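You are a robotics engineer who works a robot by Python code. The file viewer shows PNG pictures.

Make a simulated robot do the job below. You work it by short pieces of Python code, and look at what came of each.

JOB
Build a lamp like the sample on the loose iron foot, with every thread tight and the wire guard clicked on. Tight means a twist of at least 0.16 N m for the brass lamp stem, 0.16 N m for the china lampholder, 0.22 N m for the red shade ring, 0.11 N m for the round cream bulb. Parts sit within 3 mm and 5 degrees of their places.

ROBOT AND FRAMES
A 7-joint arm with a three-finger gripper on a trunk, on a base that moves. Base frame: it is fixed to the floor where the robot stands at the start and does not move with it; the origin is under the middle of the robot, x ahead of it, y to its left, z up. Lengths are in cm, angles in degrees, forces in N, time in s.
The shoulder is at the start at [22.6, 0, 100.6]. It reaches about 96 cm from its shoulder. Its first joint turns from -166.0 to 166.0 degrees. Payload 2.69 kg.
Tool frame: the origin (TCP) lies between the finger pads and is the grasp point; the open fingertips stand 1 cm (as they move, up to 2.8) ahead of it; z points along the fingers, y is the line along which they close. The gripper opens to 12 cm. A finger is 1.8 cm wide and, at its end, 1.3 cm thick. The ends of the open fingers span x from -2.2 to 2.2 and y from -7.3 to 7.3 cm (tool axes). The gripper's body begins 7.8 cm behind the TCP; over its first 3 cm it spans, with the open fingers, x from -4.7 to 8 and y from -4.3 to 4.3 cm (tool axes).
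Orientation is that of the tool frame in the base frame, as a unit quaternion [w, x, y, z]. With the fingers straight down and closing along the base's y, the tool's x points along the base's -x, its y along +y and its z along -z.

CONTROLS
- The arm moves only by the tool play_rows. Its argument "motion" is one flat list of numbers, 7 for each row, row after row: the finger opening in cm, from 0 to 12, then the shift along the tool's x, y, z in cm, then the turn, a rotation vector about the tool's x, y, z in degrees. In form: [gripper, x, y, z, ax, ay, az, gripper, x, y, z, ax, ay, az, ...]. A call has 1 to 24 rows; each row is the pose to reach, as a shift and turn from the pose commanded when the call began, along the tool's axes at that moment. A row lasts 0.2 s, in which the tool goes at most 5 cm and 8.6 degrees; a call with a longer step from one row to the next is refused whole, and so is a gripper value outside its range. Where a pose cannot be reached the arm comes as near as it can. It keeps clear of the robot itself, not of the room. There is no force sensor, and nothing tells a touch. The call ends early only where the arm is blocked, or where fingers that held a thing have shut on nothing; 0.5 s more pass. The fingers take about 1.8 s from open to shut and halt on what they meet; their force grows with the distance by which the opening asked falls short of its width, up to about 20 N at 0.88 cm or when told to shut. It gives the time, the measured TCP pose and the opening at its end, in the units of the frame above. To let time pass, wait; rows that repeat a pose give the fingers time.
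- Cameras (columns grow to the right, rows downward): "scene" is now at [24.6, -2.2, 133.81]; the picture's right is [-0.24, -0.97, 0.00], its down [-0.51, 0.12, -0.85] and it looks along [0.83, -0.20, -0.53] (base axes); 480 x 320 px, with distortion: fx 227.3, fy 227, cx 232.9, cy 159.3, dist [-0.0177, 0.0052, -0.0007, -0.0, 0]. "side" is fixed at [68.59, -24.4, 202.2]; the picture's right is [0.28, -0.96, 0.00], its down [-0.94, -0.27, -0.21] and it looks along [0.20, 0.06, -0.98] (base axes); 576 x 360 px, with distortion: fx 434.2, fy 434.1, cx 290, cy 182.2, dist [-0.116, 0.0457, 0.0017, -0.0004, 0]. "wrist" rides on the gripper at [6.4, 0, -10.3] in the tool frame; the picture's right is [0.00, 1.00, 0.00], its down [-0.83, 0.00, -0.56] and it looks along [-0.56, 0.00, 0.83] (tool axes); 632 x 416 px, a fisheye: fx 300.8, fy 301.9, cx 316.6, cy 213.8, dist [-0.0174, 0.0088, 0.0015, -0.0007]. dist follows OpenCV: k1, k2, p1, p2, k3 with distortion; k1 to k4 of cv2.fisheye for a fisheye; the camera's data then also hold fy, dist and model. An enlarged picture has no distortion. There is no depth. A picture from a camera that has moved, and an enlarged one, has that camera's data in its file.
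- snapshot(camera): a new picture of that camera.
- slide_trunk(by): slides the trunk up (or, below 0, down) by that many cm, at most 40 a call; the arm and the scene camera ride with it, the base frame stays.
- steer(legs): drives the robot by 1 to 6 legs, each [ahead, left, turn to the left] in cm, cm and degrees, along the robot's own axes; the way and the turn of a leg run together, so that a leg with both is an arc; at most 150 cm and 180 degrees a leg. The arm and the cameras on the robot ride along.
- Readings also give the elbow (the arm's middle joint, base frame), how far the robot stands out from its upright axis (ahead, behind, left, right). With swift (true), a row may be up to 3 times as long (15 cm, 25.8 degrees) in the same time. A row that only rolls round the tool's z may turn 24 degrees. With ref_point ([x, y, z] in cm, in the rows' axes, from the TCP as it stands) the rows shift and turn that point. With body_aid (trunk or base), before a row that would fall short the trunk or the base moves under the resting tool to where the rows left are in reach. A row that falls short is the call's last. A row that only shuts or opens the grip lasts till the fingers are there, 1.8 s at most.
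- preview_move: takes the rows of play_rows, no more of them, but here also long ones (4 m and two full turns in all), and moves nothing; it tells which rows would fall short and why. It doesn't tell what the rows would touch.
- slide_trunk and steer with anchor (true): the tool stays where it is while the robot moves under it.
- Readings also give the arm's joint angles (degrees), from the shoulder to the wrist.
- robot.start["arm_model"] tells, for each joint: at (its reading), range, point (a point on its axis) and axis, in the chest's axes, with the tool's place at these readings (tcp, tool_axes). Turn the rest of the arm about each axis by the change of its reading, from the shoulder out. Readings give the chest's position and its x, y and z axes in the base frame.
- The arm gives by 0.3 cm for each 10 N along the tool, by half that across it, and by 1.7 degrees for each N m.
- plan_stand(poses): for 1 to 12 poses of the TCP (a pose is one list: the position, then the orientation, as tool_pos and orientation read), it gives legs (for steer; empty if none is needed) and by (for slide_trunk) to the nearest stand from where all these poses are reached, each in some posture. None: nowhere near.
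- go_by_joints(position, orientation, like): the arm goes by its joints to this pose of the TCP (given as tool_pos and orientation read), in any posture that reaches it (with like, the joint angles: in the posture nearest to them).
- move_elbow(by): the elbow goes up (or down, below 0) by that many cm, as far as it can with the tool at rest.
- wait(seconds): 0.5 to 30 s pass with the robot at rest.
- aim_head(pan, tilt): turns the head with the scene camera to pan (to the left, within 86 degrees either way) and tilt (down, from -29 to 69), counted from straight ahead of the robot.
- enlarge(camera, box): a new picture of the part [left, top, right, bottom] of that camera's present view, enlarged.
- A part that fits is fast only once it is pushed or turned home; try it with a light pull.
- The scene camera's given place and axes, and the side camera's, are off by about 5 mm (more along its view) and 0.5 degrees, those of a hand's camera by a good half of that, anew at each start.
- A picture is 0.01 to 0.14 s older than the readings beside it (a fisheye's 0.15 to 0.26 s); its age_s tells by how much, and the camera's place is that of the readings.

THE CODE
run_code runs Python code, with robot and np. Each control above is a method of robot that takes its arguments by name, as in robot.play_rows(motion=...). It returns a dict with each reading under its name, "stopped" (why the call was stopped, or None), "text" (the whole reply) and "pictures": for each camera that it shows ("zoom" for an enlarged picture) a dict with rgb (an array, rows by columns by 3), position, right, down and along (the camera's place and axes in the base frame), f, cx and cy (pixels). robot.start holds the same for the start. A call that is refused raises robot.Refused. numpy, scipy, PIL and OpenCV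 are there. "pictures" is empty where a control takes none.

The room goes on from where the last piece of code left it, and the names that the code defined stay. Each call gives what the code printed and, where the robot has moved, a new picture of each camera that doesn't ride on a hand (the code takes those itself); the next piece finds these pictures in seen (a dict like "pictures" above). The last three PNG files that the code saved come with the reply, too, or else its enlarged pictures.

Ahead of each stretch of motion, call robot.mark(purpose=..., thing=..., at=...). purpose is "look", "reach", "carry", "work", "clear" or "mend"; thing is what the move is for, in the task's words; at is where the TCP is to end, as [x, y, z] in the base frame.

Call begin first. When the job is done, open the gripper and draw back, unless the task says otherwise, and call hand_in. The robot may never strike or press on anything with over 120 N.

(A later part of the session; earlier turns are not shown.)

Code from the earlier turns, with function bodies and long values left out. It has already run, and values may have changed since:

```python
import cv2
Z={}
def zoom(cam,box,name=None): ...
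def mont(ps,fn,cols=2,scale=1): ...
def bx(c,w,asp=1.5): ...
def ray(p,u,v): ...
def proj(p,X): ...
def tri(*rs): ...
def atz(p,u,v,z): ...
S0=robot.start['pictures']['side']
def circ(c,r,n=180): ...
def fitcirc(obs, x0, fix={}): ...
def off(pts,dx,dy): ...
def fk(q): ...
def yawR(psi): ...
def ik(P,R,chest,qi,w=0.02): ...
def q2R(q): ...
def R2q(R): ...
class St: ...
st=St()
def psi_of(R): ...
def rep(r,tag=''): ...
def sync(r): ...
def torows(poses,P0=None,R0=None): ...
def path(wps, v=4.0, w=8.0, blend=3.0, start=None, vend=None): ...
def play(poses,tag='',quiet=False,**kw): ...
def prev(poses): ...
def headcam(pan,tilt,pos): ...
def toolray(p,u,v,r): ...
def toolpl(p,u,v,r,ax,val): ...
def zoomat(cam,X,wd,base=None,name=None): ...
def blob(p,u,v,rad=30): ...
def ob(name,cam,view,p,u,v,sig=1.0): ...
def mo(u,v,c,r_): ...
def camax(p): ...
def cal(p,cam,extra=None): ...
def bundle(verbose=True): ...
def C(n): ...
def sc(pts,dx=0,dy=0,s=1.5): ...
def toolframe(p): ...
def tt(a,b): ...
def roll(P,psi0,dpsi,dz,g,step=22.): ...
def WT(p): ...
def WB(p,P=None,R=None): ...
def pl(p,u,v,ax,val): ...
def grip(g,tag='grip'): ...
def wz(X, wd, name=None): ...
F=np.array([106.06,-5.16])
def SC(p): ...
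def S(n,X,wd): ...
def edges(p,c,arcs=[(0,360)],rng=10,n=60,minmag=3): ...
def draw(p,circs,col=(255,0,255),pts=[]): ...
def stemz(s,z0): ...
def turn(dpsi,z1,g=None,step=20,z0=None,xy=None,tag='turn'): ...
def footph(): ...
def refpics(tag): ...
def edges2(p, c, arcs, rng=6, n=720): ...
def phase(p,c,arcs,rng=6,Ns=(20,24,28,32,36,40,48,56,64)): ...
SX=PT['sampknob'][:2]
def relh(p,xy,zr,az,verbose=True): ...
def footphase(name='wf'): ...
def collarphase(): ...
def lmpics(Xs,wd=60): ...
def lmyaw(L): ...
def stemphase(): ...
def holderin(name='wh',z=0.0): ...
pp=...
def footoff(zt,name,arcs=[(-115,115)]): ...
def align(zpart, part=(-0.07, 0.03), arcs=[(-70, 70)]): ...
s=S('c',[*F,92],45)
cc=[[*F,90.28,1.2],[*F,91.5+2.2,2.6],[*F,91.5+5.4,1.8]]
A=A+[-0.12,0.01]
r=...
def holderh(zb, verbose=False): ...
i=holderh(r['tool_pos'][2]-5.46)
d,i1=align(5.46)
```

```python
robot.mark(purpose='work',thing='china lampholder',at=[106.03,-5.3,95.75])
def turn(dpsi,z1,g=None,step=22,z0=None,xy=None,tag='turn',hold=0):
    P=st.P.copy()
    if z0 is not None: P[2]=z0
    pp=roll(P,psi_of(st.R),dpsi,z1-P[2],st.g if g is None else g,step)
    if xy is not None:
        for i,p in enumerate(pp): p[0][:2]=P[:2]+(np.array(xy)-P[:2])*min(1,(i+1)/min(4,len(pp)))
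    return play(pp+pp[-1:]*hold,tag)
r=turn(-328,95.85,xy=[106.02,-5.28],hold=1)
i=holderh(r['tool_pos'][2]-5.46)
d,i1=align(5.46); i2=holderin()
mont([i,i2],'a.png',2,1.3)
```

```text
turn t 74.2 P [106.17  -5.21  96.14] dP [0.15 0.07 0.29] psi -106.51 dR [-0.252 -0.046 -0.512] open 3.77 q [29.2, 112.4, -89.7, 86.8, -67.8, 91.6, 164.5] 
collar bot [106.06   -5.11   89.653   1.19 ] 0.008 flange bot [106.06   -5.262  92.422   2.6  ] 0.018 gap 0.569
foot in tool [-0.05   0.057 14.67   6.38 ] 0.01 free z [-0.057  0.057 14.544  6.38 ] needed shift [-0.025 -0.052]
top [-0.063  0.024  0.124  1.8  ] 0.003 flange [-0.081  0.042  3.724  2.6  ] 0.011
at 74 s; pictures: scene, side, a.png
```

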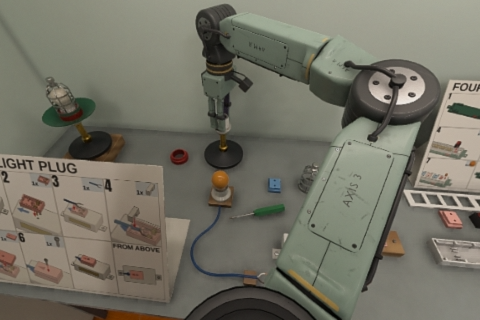

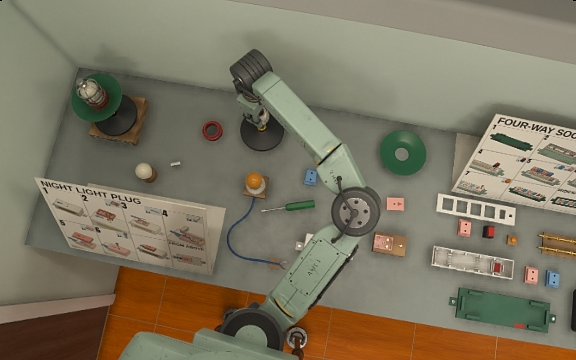

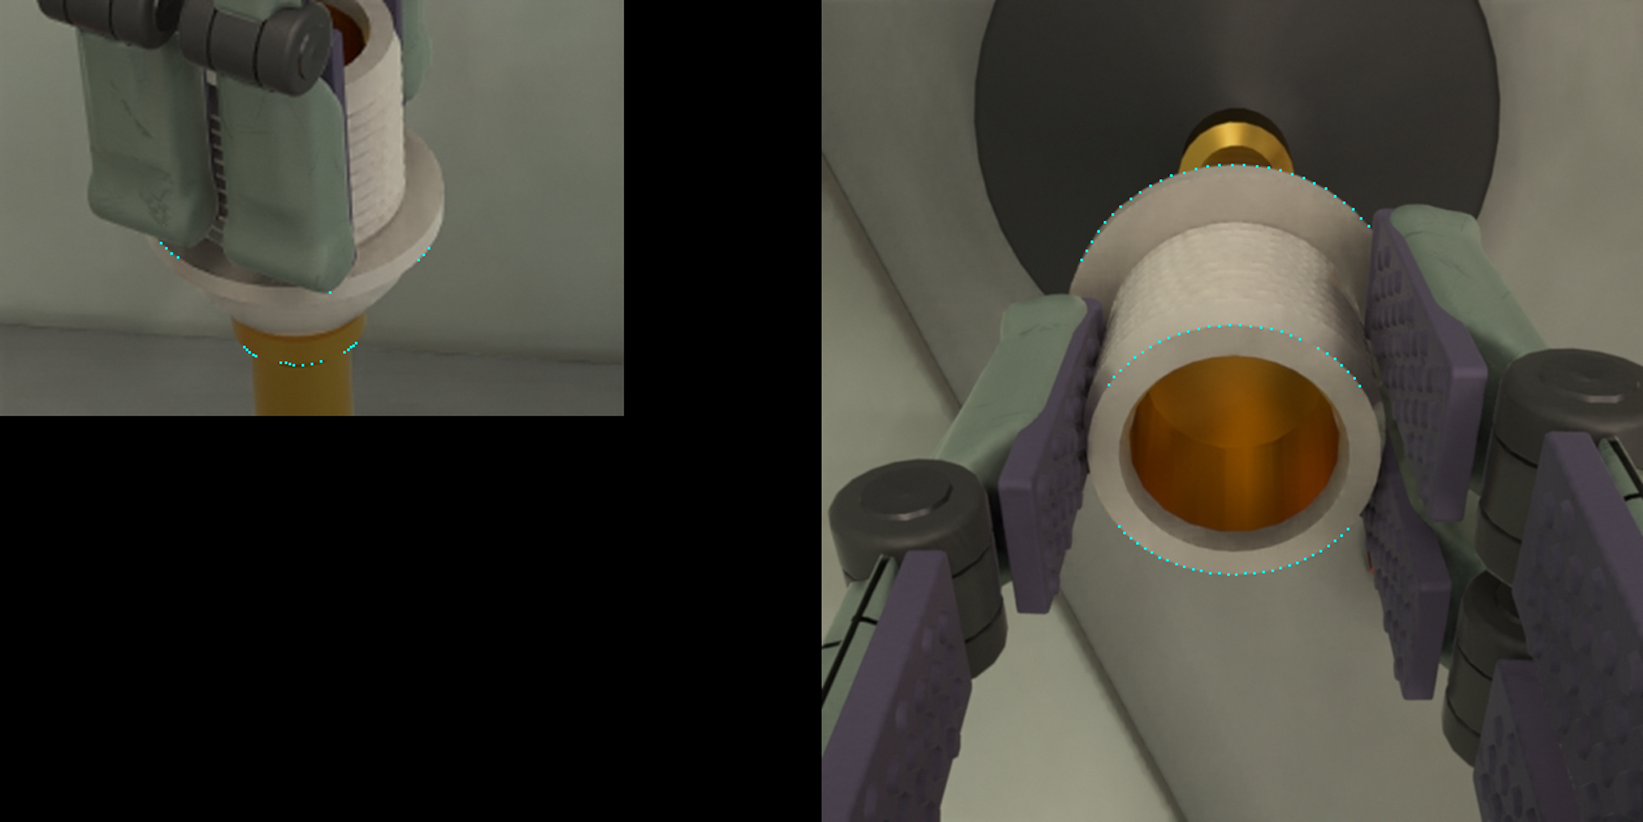

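```python
def lampstate(ztop=0.0,rtop=1.8,verbose=True):
    zt=st.last['tool_pos'][2]-81.55
    wz([0,0,zt],170,'wf'); t=WT(Z['wf']); c=np.array([0,0,zt,6.38])
    for rng in (14,5):
        e=edges2(t,c,[(-108,108)],rng,120); c,rm=fitcirc([(t,e)],c,{3:6.38})
    N,amp,ph=phase(t,c,[(-108,108)],5,[44]); ps=psi_of(st.R)
    out=dict(foot=c[:3].round(3).tolist(),amp=amp,foot_ph=round(float((ps-ph)%(360/44)),2))
    try:
        c1=np.array([c[0],c[1],c[2]-2.8,1.3]); wz(c1[:3],60,'wsb'); t=WT(Z['wsb'])
        for rng in (25,6):
            e=edges2(t,c1,[(-80,80)],rng,100); c1,_=fitcirc([(t,e)],c1,{2:c1[2]})
        N,amp,ph=phase(t,c1,[(-80,80)],6,[24]); out['stem_ph']=(round(float((ps-ph)%15),2),amp)
    except Exception as ex: pass
    if rtop:
        wz([0,0,ztop],150,'wtop'); t=WT(Z['wtop']); c2=np.array([0,0,ztop,rtop])
        for rng in (25,6):
            e=edges2(t,c2,[(125,235),(-55,55)],rng,100); c2,rm=fitcirc([(t,e)],c2,{3:rtop})
        out['top']=c2[:3].round(3).tolist(); out['h']=round(float(c[2]-c2[2]),3)
        out['top_ph']=phase(t,c2,[(125,235),(-55,55)],5,range(20,50))
    print(out); return out
lampstate(.12)
grip(5.2,'open')
r=turn(328,95.9,step=23.5,tag='back')
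grip(2.5)
lampstate(0)
r=turn(-328,95.7,z0=95.84,hold=1)
lampstate(0)
mont([holderh(90.4),Z['wtop']],'a.png',2,1.3)
```

```text
{'foot': [-0.059, 0.061, 14.501], 'amp': 0.0066, 'foot_ph': 3.24, 'stem_ph': (6.12, 0.0042), 'top': [-0.066, 0.026, 0.127], 'h': 14.374, 'top_ph': (36, 0.0028, -0.36)}
open t 74.9 P [105.89  -5.3   96.02] dP [-0.13 -0.02  0.17] psi -106.10 dR [-0.161  0.023 -0.1  ] open 5.2 q [29.3, 112.3, -89.7, 87.2, -67.8, 91.5, 164.3] 
back t 78.2 P [105.92  -5.31  96.03] dP [-0.1  -0.03  0.13] psi -138.06 dR [-0.041  0.107 -0.057] open 5.2 q [28.3, 102.2, -79.3, 87.0, -78.0, 101.2, -160.9] 
grip t 78.9 P [106.13  -5.19  95.99] dP [0.11 0.09 0.09] psi -138.06 dR [-0.041  0.107 -0.057] open 3.75 q [28.2, 102.3, -79.3, 86.8, -78.1, 101.2, -161.0] 
{'foot': [0.017, 0.034, 14.402], 'amp': 0.0064, 'foot_ph': 6.32, 'stem_ph': (9.25, 0.0044), 'top': [0.022, 0.041, 0.022], 'h': 14.38, 'top_ph': (36, 0.002, -1.91)}
turn t 82.5 P [106.01  -5.22  95.82] dP [-0.01  0.06  0.12] psi -106.42 dR [-0.023 -0.16  -0.421] open 3.75 q [29.3, 112.7, -90.2, 87.1, -67.4, 90.9, 164.3] 
{'foot': [0.035, 0.05, 14.264], 'amp': 0.0065, 'foot_ph': 6.23, 'stem_ph': (9.07, 0.0043), 'top': [0.011, 0.028, 0.026], 'h': 14.237, 'top_ph': (36, 0.0027, -1.76)}
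collar bot [106.06   -5.106  89.653   1.19 ] 0.008 flange bot [106.06   -5.093  92.032   2.6  ] 0.009 gap 0.179
at 83 s; pictures: scene, side, a.png
```

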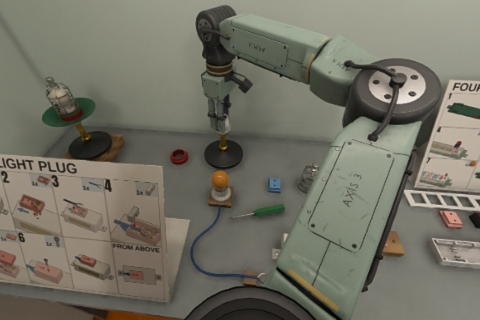

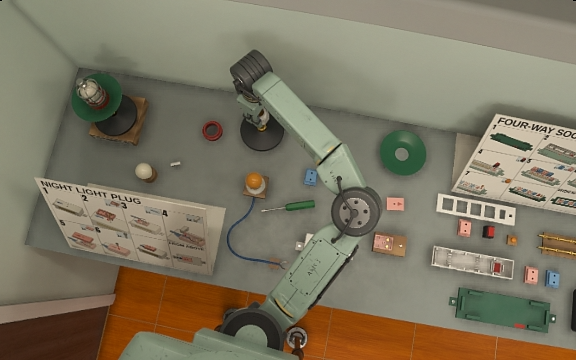

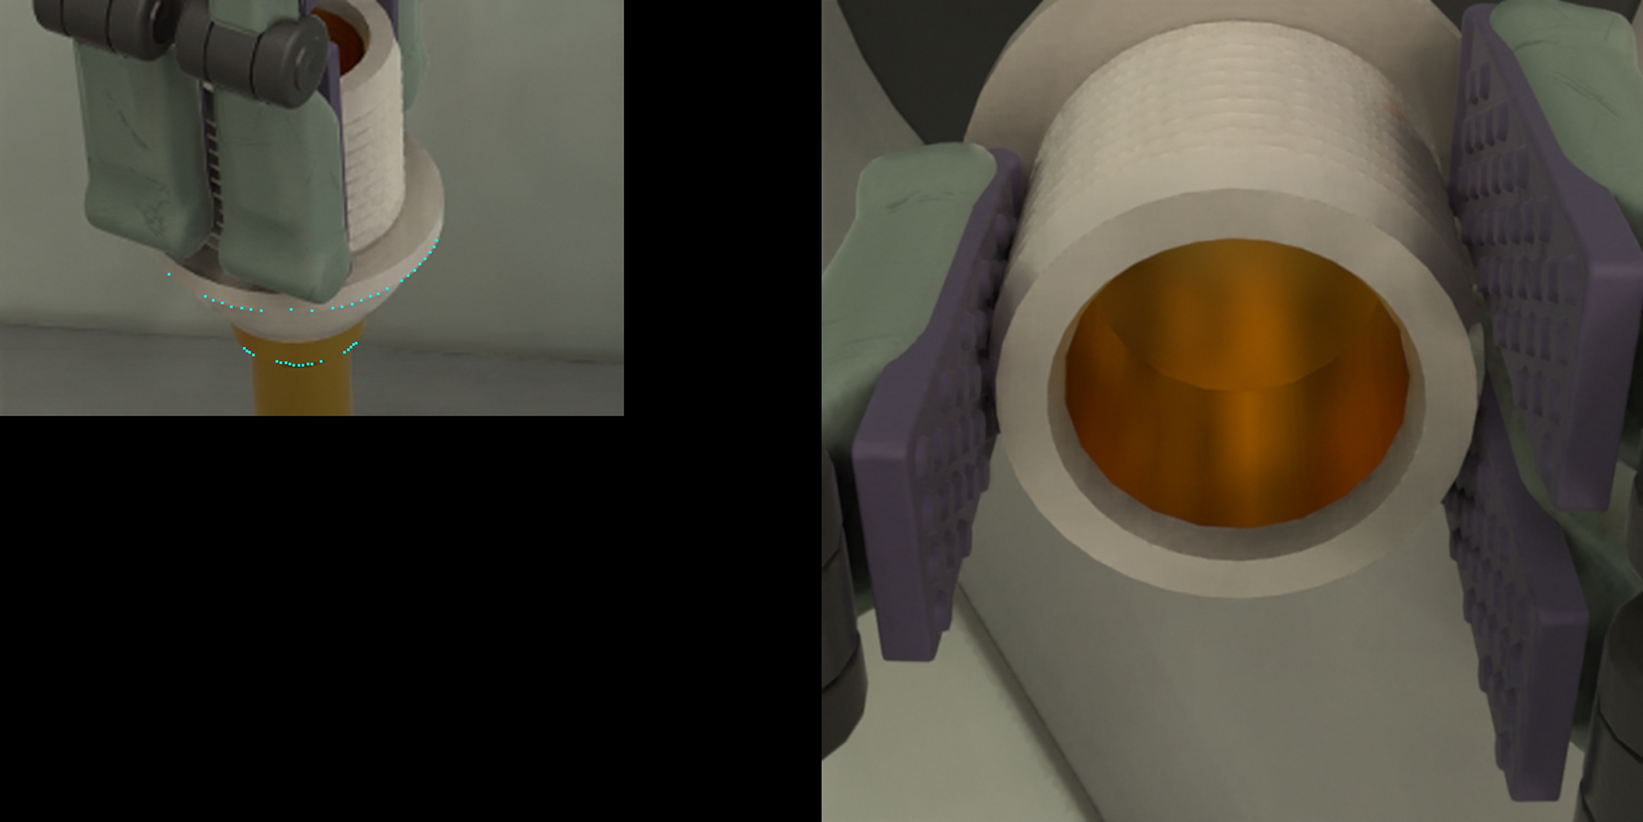

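```python
grip(5.2,'open')
r=turn(328,95.75,step=23.5,tag='back')
grip(2.5)
lampstate(0)
r=turn(-328,95.56,z0=95.69,hold=2)
lampstate(0)
mont([holderh(90.28),Z['wtop']],'a.png',2,1.3)
```

```text
open t 83.3 P [105.95  -5.37  95.8 ] dP [-0.07 -0.09  0.1 ] psi -105.94 dR [-0.024  0.413  0.061] open 5.21 q [29.2, 112.5, -90.3, 86.9, -67.2, 91.2, 163.9] 
back t 86.6 P [106.01  -5.3   95.86] dP [-0.01 -0.02  0.11] psi -137.69 dR [0.107 0.041 0.305] open 5.21 q [28.0, 100.4, -77.5, 87.1, -79.9, 102.8, -160.9] 
grip t 87.3 P [106.01  -5.29  95.85] dP [-0.01 -0.01  0.1 ] psi -138.16 dR [-0.041  0.107 -0.164] open 3.77 q [28.0, 100.4, -77.5, 87.1, -79.9, 102.8, -160.4] 
{'foot': [-0.015, 0.015, 14.27], 'amp': 0.0065, 'foot_ph': 6.5, 'stem_ph': (9.43, 0.0044), 'top': [-0.047, 0.039, 0.035], 'h': 14.235, 'top_ph': (36, 0.0029, -3.84)}
turn t 90.9 P [106.04  -5.27  95.74] dP [0.02 0.01 0.18] psi -106.51 dR [ 0.069 -0.092 -0.512] open 3.77 q [29.5, 112.6, -90.4, 87.4, -67.4, 90.5, 164.4] 
{'foot': [0.007, 0.05, 14.125], 'amp': 0.0065, 'foot_ph': 5.83, 'stem_ph': (8.76, 0.0044), 'top': [-0.048, 0.019, 0.03], 'h': 14.095, 'top_ph': (36, 0.0029, -3.68)}
collar bot [106.06   -5.135  89.929   1.19 ] 0.016 flange bot [106.06   -5.128  91.858   2.6  ] 0.005 gap -0.271
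at 91 s; pictures: scene, side, a.png
```

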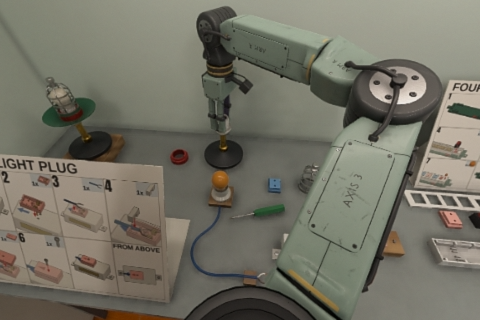

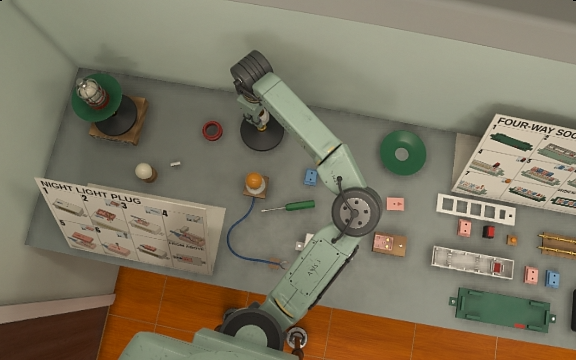

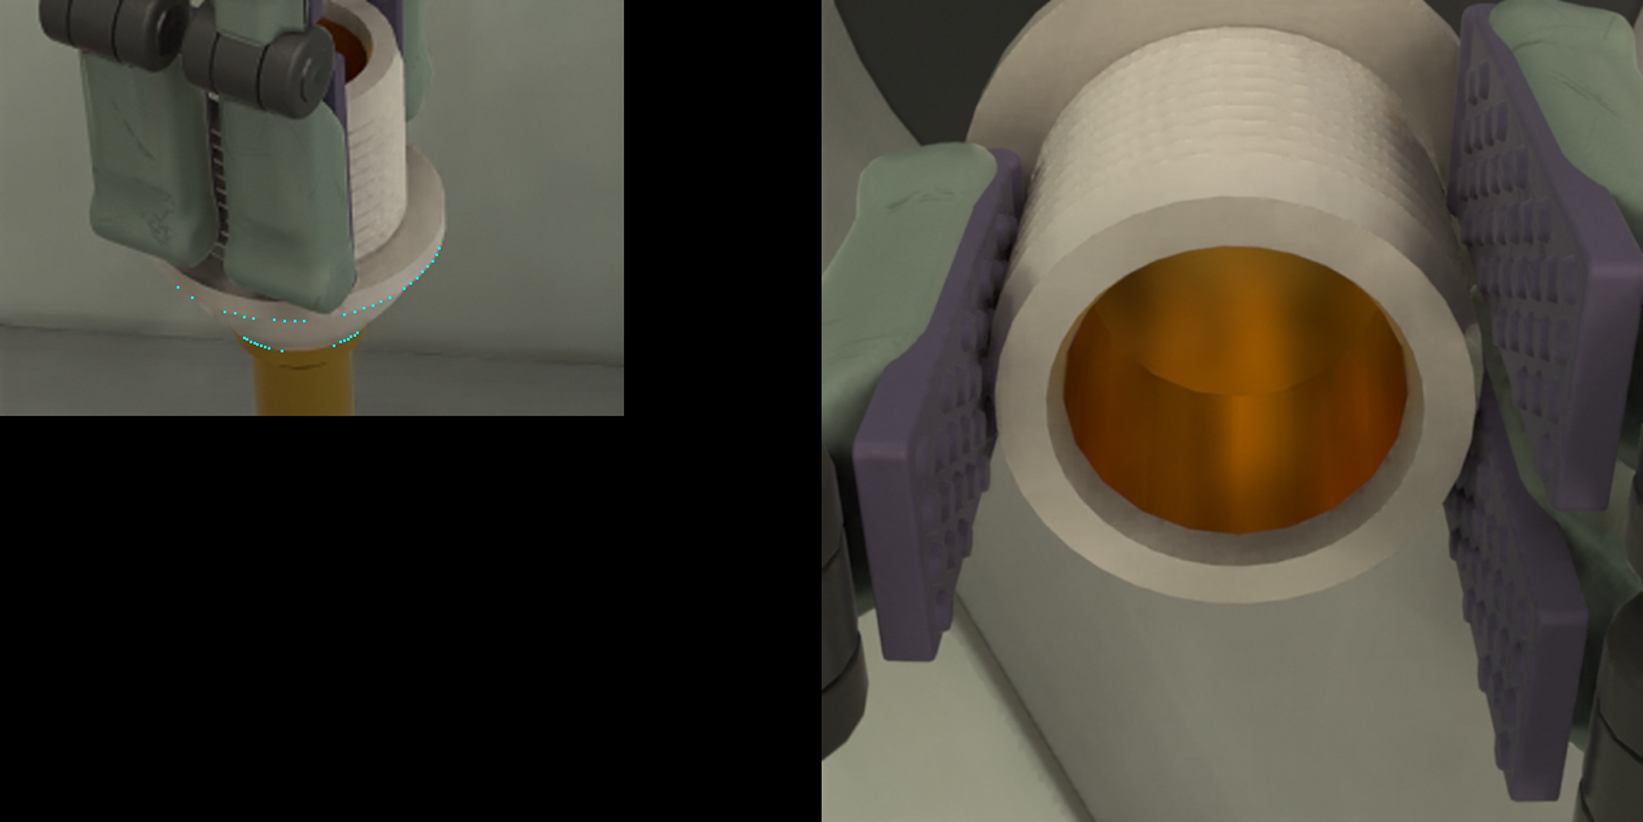

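```python
grip(5.2,'open')
r=turn(196,95.6,step=23.5,tag='back')
grip(2.5)
lampstate(0)
r=turn(-144,95.5,z0=95.55,step=18,hold=2)
lampstate(0)
mont([holderh(90.2),Z['wtop']],'a.png',2,1.3)
```

```text
open t 91.9 P [106.02  -5.22  95.71] dP [0.   0.06 0.15] psi -106.10 dR [-0.024  0.413 -0.1  ] open 5.2 q [29.2, 112.5, -90.5, 86.9, -67.2, 91.0, 163.9] 
back t 94.2 P [105.95  -5.26  95.64] dP [-0.07  0.02  0.04] psi 90.16 dR [-0.081  0.081  0.162] open 5.2 q [28.3, 102.0, -79.4, 87.2, -78.3, 101.1, -29.0] 
grip t 94.9 P [106.17  -5.25  95.68] dP [0.15 0.03 0.08] psi 90.16 dR [0.    0.    0.162] open 3.81 q [28.3, 102.1, -79.4, 87.1, -78.4, 101.0, -29.0] 
{'foot': [0.171, 0.032, 14.071], 'amp': 0.0065, 'foot_ph': 6.12, 'stem_ph': (9.19, 0.0039), 'top': [0.12, 0.024, -0.023], 'h': 14.094, 'top_ph': (36, 0.0027, 3.08)}
turn t 97.0 P [106.12  -5.34  95.64] dP [ 0.1  -0.06  0.14] psi -53.49 dR [-0.052 -0.102  0.511] open 3.76 q [29.4, 111.9, -89.7, 87.3, -68.2, 91.3, 111.9] 
{'foot': [0.146, 0.021, 14.02], 'amp': 0.0065, 'foot_ph': 2.38, 'stem_ph': (5.18, 0.0042), 'top': [0.03, 0.019, -0.024], 'h': 14.044, 'top_ph': (36, 0.0026, -2.07)}
collar bot [106.06   -5.303  90.041   1.19 ] 0.0 flange bot [106.06   -5.196  91.88    2.6  ] 0.007 gap -0.362
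at 97 s; pictures: scene, side, a.png
```

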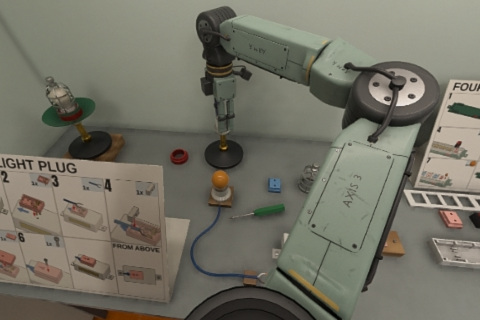

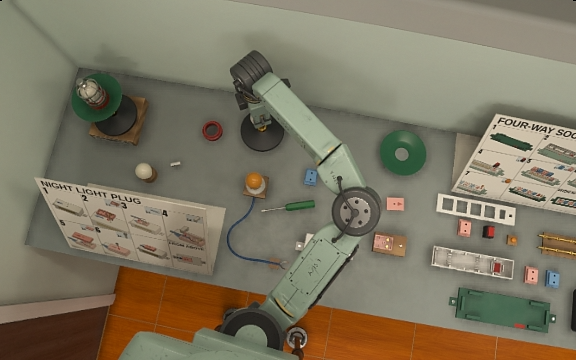

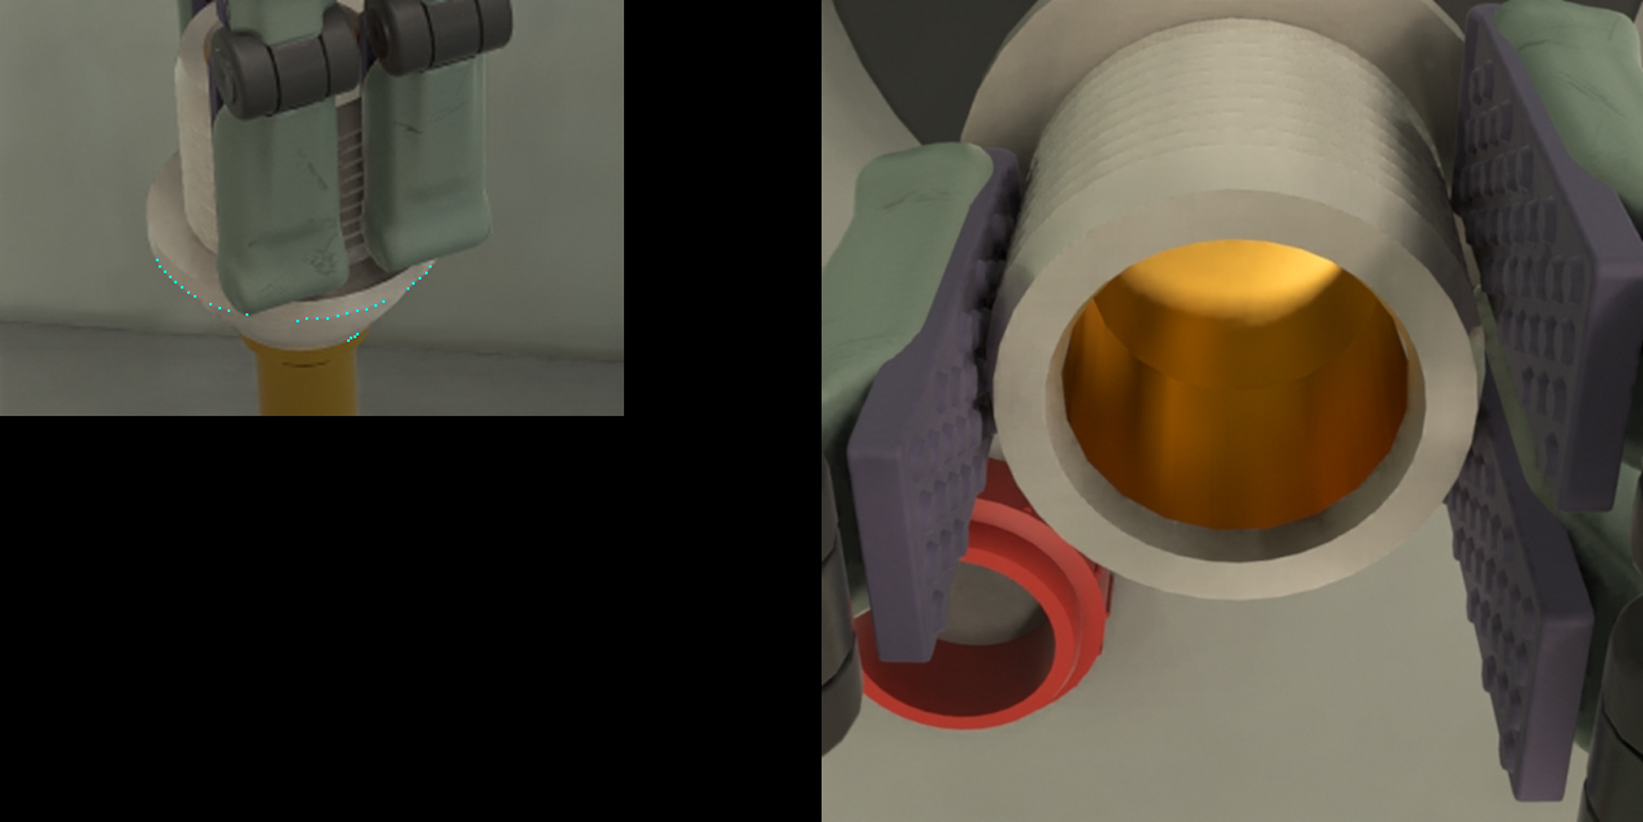

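```python
r=turn(-15,95.45,step=5,hold=3)
lampstate(0)
L=lmpics([[90.6,-10.2,81.2],[89.3,16.5,80.5]],80)
L2=lmpics([[101.7,8.9,82],[90.6,-10.2,81.2]],80)
r=grip(5.3,'open')
for l in (L,L2):
    try: print(lmyaw(l))
    except Exception as ex: print(ex)
lampstate(0)
mont([l[2] for l in L+L2[:1]],'a.png',3,0.8)
```

```text
turn t 98.3 P [106.16  -5.34  95.63] dP [ 0.14 -0.06  0.18] psi -68.40 dR [-0.03   0.159  0.603] open 3.76 q [29.2, 110.6, -88.5, 86.9, -69.4, 92.6, 126.8] 
{'foot': [0.104, 0.001, 14.001], 'amp': 0.0067, 'foot_ph': 3.71, 'stem_ph': (6.53, 0.0046), 'top': [0.072, 0.048, -0.061], 'h': 14.062, 'top_ph': (36, 0.0035, 1.83)}
open t 99.1 P [105.94  -5.37  95.45] dP [-0.08 -0.09  0.  ] psi -69.13 dR [-0.189  0.13  -0.129] open 5.33 q [29.2, 110.7, -88.6, 87.0, -69.3, 92.6, 127.7] 
('tool turned clockwise by 0.817 deg', array([ 0.064, -0.2  ]), array([-0.322, -0.136]))
('tool turned clockwise by 0.845 deg', array([-0.18 ,  0.033]), array([ 0.064, -0.199]))
{'foot': [0.09, -0.048, 13.941], 'amp': 0.0068, 'foot_ph': 4.51, 'stem_ph': (7.3, 0.0048), 'top': [0.068, 0.012, -0.13], 'h': 14.072, 'top_ph': (36, 0.0025, 0.79)}
at 99 s; pictures: scene, side, a.png
```

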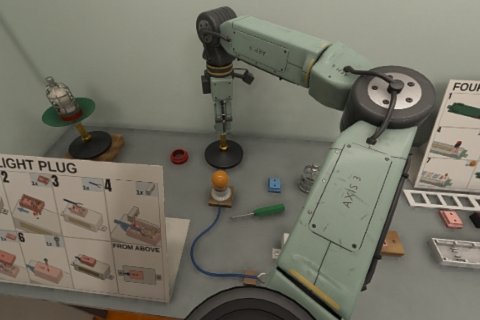

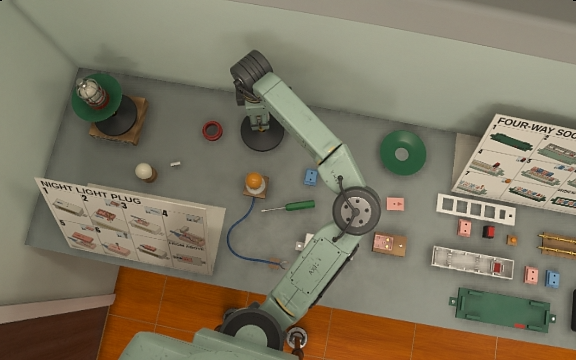

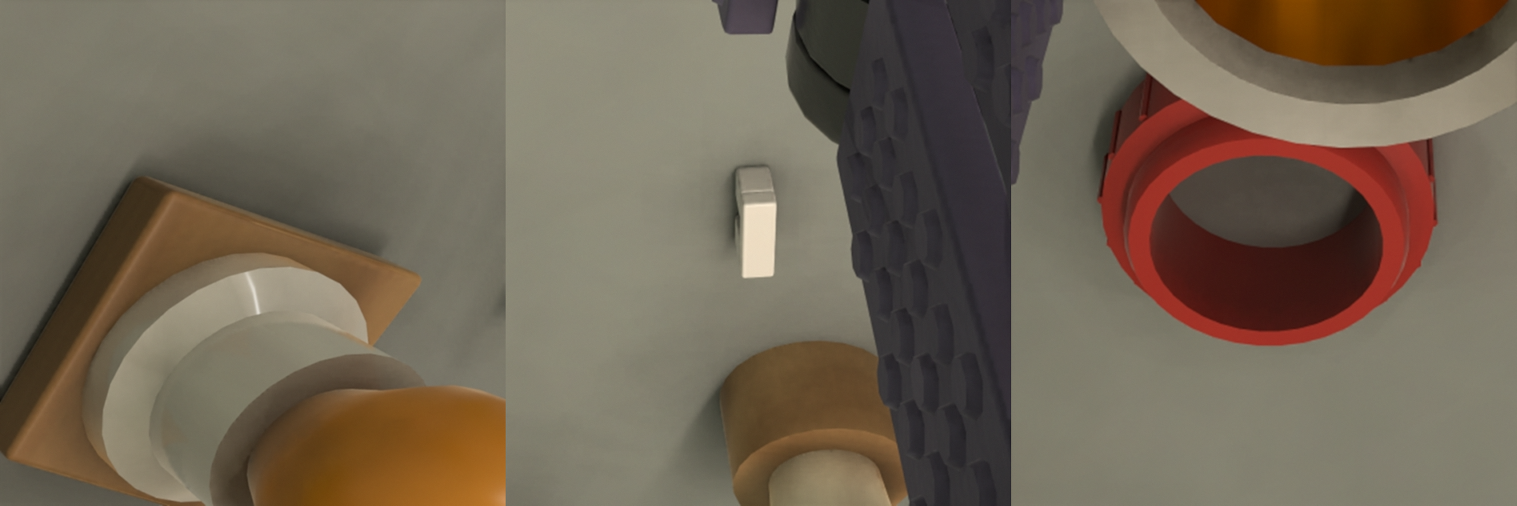

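```python
def sideR(h,th):
    h,th=np.radians([h,th]); z=np.array([np.cos(h)*np.cos(th),np.sin(h)*np.cos(th),-np.sin(th)]); x=np.array([np.sin(h),-np.cos(h),0]); return np.stack([x,np.cross(z,x),z],1)
SH=np.array([110.77,-46.62])
chest=np.array(st.last['chest position'])
def sim(pp,q=None,every=3):
    q=np.array(st.last['joint angles']) if q is None else q
    for i,(P,R,g) in enumerate(pp):
        q,e,el=ik(P,R,chest,q)
        if i%every==0 or i==len(pp)-1: print(i,P.round(1),q.round(0),round(e,2),'elbow',el.round(0),'wrist',(P-23.5*R[:,2]).round(0))
    return q
Rg=sideR(0,28)
def tcp_for_tip(tip,R,g): return np.array(tip)-R@np.array([0,g/2,2.78])
Pg=tcp_for_tip([SH[0]-6.88+0.6,SH[1],81.3],Rg,2.0); print(Pg)
pp=path([([106.0,-5.4,99.6],yawR(-72),5.3,2.5),([102,-25,97],sideR(8,62),3.5,4),(Pg+[-3,0,3.5],Rg,2.0,4),(Pg+[-1.5,0,0.7],Rg,2.0,1.5)])
print(len(pp)); prev(pp); q=sim(pp)
Rp=sideR(55,28); Pp=np.array([*F,92.5])+Rp@(Rg.T@(Pg-np.array([*SH,80.05])))
p2=path([(Pg+[0,0,12],Rg,2.),(Pp+[0,0,6],Rp,2.),(Pp,Rp,2.)],start=pp[-1])
q=sim(p2,q); prev(pp+p2)
a=S('cs1',[*SX,99],75)
zoomat('side',[*SH,81],84,S0,'s_shade2')
mont([a,Z['s_shade2']],'a.png',2,1.7)
```

```text
[102.505 -46.62   83.488]
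16
every row is in reach
0 [106.   -5.3  96.7] [ 29. 112. -88.  87. -69.  93. 128.] 0.0 elbow [ 84. -34. 117.] wrist [106.  -5. 120.]
3 [104.6 -12.4  98.7] [ 46. 113. -81. 101. -73.  86. 134.] 0.0 elbow [ 79. -42. 118.] wrist [101. -13. 122.]
6 [102.3 -23.9  97. ] [ 71. 108. -76. 122. -87.  74. 137.] 0.0 elbow [ 68. -52. 115.] wrist [ 92. -25. 118.]
9 [100.9 -34.7  92.5] [  92.   95.  -81.  133. -109.   59.  134.] 0.0 elbow [ 55. -57. 108.] wrist [ 85. -36. 110.]
12 [ 99.7 -45.1  87.6] [ 110.   80.  -93.  132. -129.   40.  124.] 0.0 elbow [ 45. -55.  97.] wrist [ 79. -45.  99.]
15 [101.  -46.6  84.2] [ 110.   75.  -97.  128. -134.   36.  122.] 0.0 elbow [ 45. -55.  94.] wrist [ 80. -47.  95.]
0 [101.3 -46.6  86.1] [ 109.   77.  -95.  128. -132.   37.  123.] 0.0 elbow [ 45. -55.  95.] wrist [ 81. -47.  97.]
3 [102.4 -44.7  95.6] [ 105.   88.  -83.  128. -117.   40.  123.] 0.0 elbow [ 47. -56. 102.] wrist [ 82. -46. 107.]
6 [102.1 -33.8  97.9] [ 100.   91.  -81.  132. -101.   36.  110.] 0.0 elbow [ 50. -57. 104.] wrist [ 83. -41. 109.]
9 [101.7 -22.7  99.9] [ 90.  91. -77. 132. -87.  37.  97.] 0.0 elbow [ 57. -57. 105.] wrist [ 85. -35. 111.]
12 [101.3 -12.6 100.7] [ 77.  89. -75. 128. -78.  41.  85.] 0.0 elbow [ 65. -55. 104.] wrist [ 89. -30. 112.]
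14 [101.3 -11.9  95.9] [ 77.  86. -82. 130. -85.  37.  86.] 0.0 elbow [ 65. -55. 101.] wrist [ 89. -29. 107.]
every row is in reach
at 99 s; pictures: scene, side, a.png
```

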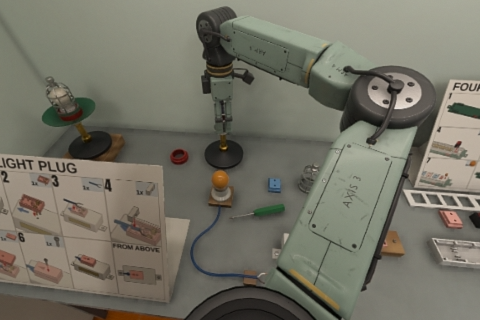

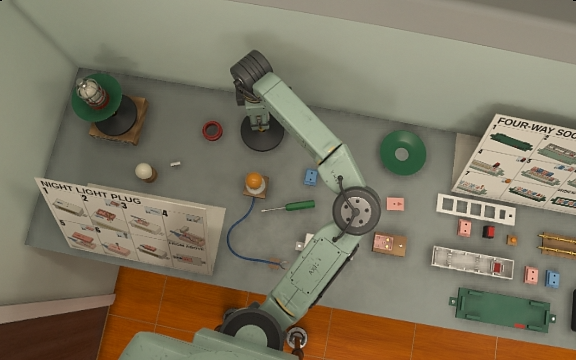

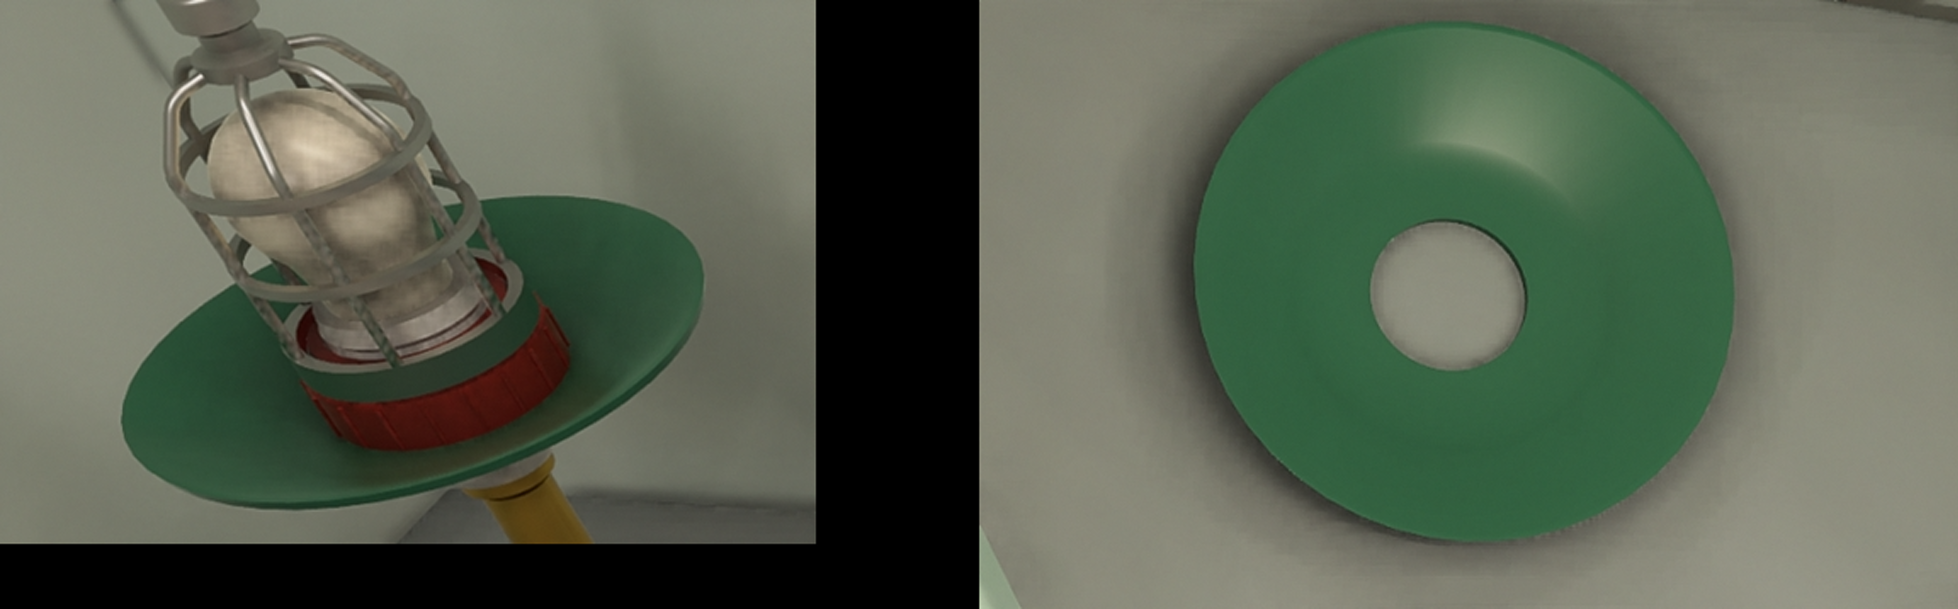

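```python
robot.mark(purpose='reach',thing='green shade',at=[float(v) for v in Pg])
pp=path([([106.0,-5.3,100.0],yawR(-70),5.3,2.0),([103,-24,100],sideR(8,60),3.5,4),([100.5,-43,95.5],sideR(0,36),2.4,4),(Pg+[-2.8,0,3.5],Rg,2.0,3),(Pg+[-1.6,0,0.7],Rg,2.0,1.5)])
print([p[0].round(1).tolist() for p in pp])
r=play(pp+pp[-1:]*2); print(r['elbow'])
w=robot.snapshot(camera='wrist')['pictures']['wrist']; Z['w20']=w; Z['w20_state']=r
wz([0,0,3.5],130,'w20a'); wz([0,-1.5,9],260,'w20b')
s=S('c20',[107,-46.6,82],75); zoomat('side',[106,-46.6,82],100,S0,'s_x')
cc=[[*SH,81.83,6.88],[*SH,80.36,2.02]]
mont([draw(WB(Z['w20a']),cc),draw(WB(Z['w20b']),cc),draw(s,cc),draw(C('s_x'),cc)],'a.png',2,1.2)
```

```text
[[106.0, -5.3, 96.4], [106.0, -5.3, 98.3], [105.8, -6.4, 99.6], [105.3, -9.4, 100.0], [104.7, -13.2, 100.0], [104.1, -16.9, 100.0], [103.5, -20.6, 100.0], [103.0, -24.4, 99.7], [102.5, -28.0, 99.0], [102.0, -31.7, 98.2], [101.5, -35.4, 97.3], [101.0, -39.0, 96.4], [100.6, -42.2, 95.2], [100.3, -44.0, 93.1], [100.0, -45.1, 90.5], [99.9, -46.1, 88.0], [100.1, -46.6, 86.2], [100.6, -46.6, 84.8], [100.9, -46.6, 84.2]]
 t 103.5 P [100.79 -46.43  84.34] dP [-0.115  0.19   0.152] psi -89.82 dR [-0.014  0.309  0.181] open 1.97 q [110.7, 68.7, -93.7, 128.0, -131.0, 41.6, 114.5] 
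[44.95, -53.45, 90.46]
at 104 s; pictures: scene, side, a.png
```

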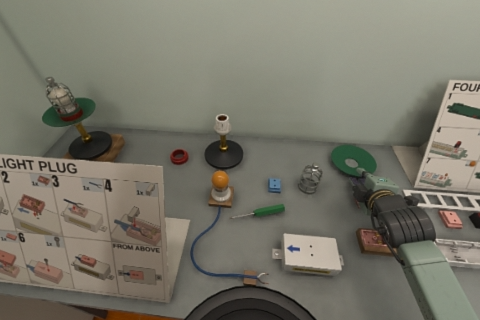

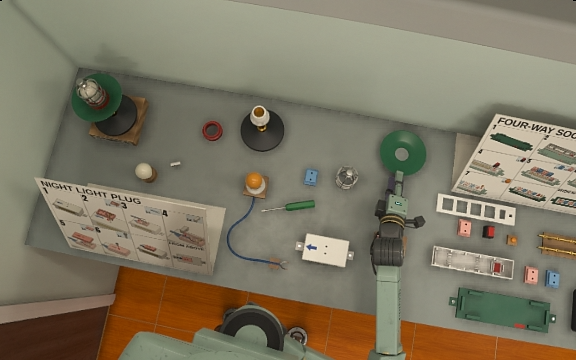

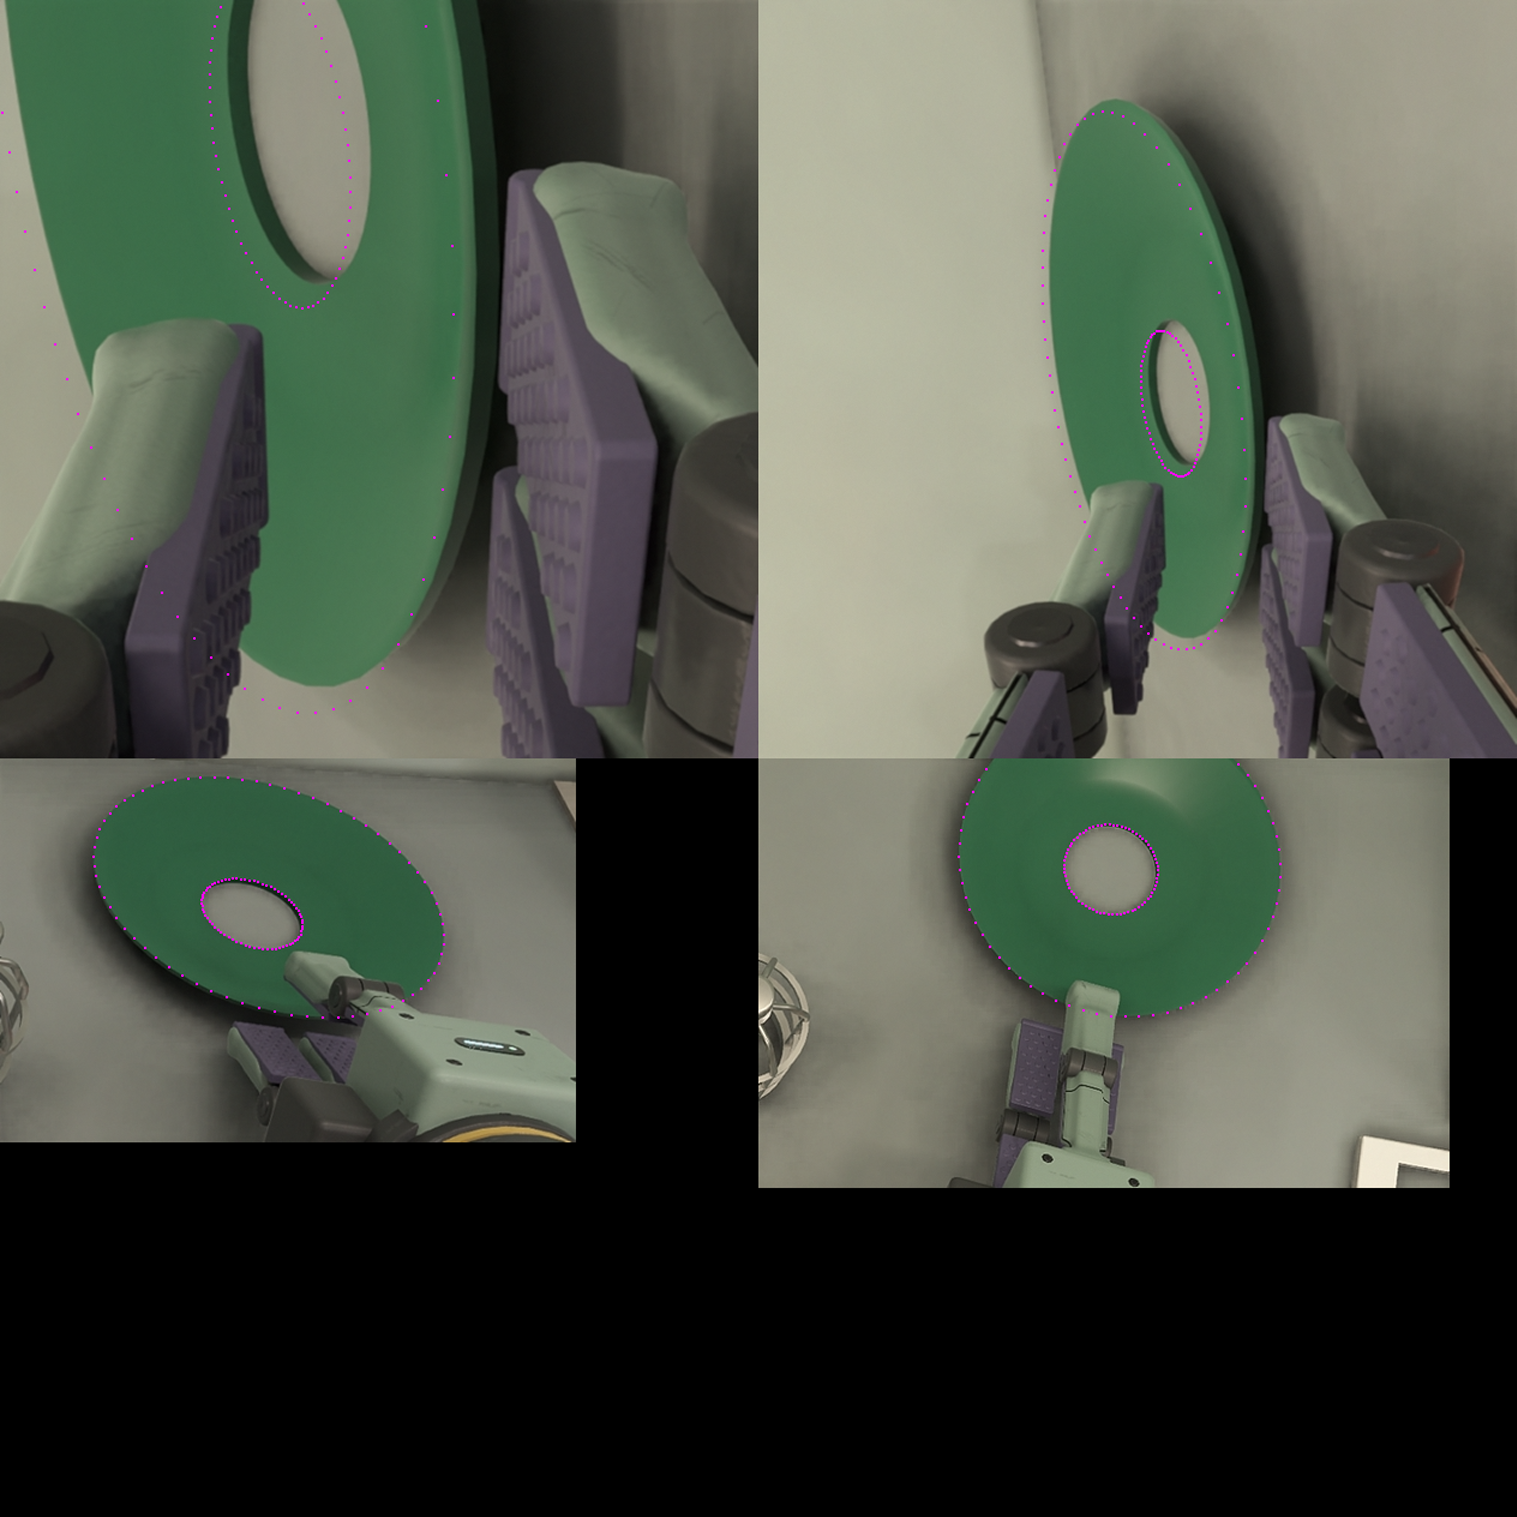

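```python
ta,tb=WB(Z['w20a']),WB(Z['w20b'])
rimpts=[(tb,sc([(1115,99),(1049,270),(1186,638),(1062,155),(1066,430),(1085,503),(1150,118)],758.4,0,1.2)),(ta,sc([(7,20),(45,250),(92,398),(322,687),(260,660),(380,668),(462,10),(474,200),(475,360),(460,500),(425,610)],0,0,1.2))]
print('rim',fitcirc(rimpts,[*SH,81.7,6.88],{3:6.88}),fitcirc(rimpts,[*SH,81.7,6.88]))
print('hole',fitcirc([(ta,sc([(227,60),(245,180),(318,283),(371,165),(352,40)],0,0,1.2)),(tb,sc([(1168,320)],758.4,0,1.2))],[*SH,80.2,2.02],{3:2.02}))
print('hole bot',fitcirc([(ta,sc([(248,60),(265,180),(310,268)],0,0,1.2))],[110.85,-46.85,80.0,2.02],{3:2.02,0:110.85,1:-46.85}))
print('rim bot',fitcirc([(ta,sc([(482,10),(497,200),(496,360),(476,500)],0,0,1.2))],[110.85,-46.85,81.4,6.88],{3:6.88,0:110.85,1:-46.85}))
t=WT(Z['w20a'])
for n,uv,xv in [('pad tip',(510,173),2.18),('back tip',(672,178),2.0),('back',(686,205),2.0),('front',(580,162),2.1),('s tip',(262,328),.88)]:
    X=pl(t,uv[0]/1.2,uv[1]/1.2,0,xv); print(n,X,st.P+q2R(r['orientation'])@X)
wz([1,1.5,3],70,'w20c')
mont([Z['w20c']],'a.png',1,1.5)
```

```text
rim (array([110.831, -46.853,  81.557,   6.88 ]), 0.03410402259538165) (array([ 92.033, -53.   ,  88.995,   0.   ]), 7.822935194926493e-08)
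hole (array([110.901, -46.838,  80.024,   2.02 ]), 0.006044829882918648)
hole bot (array([110.85 , -46.85 ,  79.765,   2.02 ]), 0.013613536228866704)
rim bot (array([110.85 , -46.85 ,  81.316,   6.88 ]), 0.01576306014933831)
pad tip [2.18  1.005 2.787] [102.889 -48.794  81.983]
back tip [2.    2.353 3.253] [102.659 -48.615  80.574]
back [2.    2.37  2.605] [102.081 -48.617  80.867]
front [2.1   1.609 3.328] [103.078 -48.714  81.194]
s tip [ 0.88  -0.967  2.769] [103.804 -47.491  83.727]
at 104 s; pictures: a.png
```

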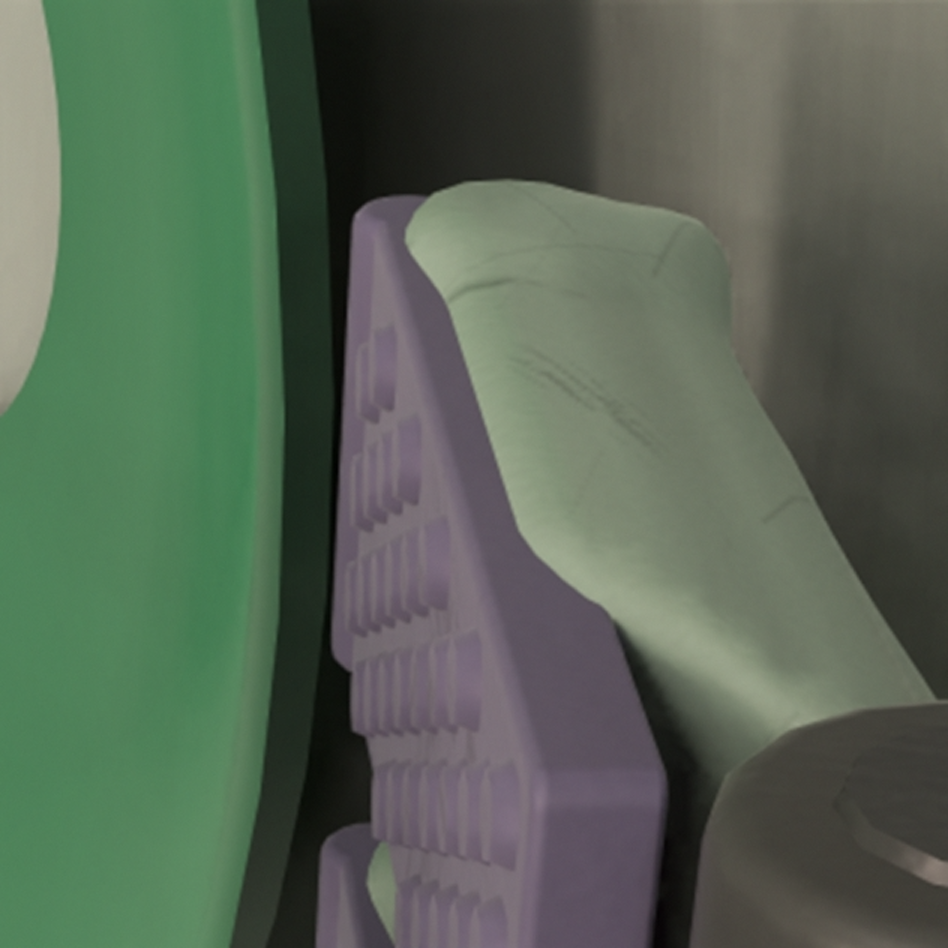

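```python
P0=st.P.copy()
pp=[(P0+d,Rg,2.0) for d in ([0.3,-.12,-.45],[0.7,-.22,-.85],[1.1,-.22,-.98],[1.55,-.22,-.98],[1.95,-.22,-.98],[2.3,-.22,-.98],[2.3,-.22,-.98],[2.3,-.22,-.98])]
r=play(pp)
wz([0,0,3.0],130,'w21a'); wz([0,-1.5,8],280,'w21b')
s=S('c21',[107,-46.6,82],75); zoomat('side',[109,-46.6,82],100,S0,'s_x')
cw=[[110.86,-46.85,81.56,6.88],[110.86,-46.85,80.03,2.02]]
mont([draw(WB(Z['w21a']),cw),draw(WB(Z['w21b']),cw),draw(s,cc),draw(C('s_x'),cc)],'a.png',2,1.2)
```

```text
t 105.2 P [103.26 -46.77  83.38] dP [0.055 0.07  0.172] psi -89.93 dR [-0.042  0.42   0.069] open 1.97 q [106.9, 67.5, -93.4, 124.1, -132.3, 41.2, 114.4]
at 105 s; pictures: scene, side, a.png
```

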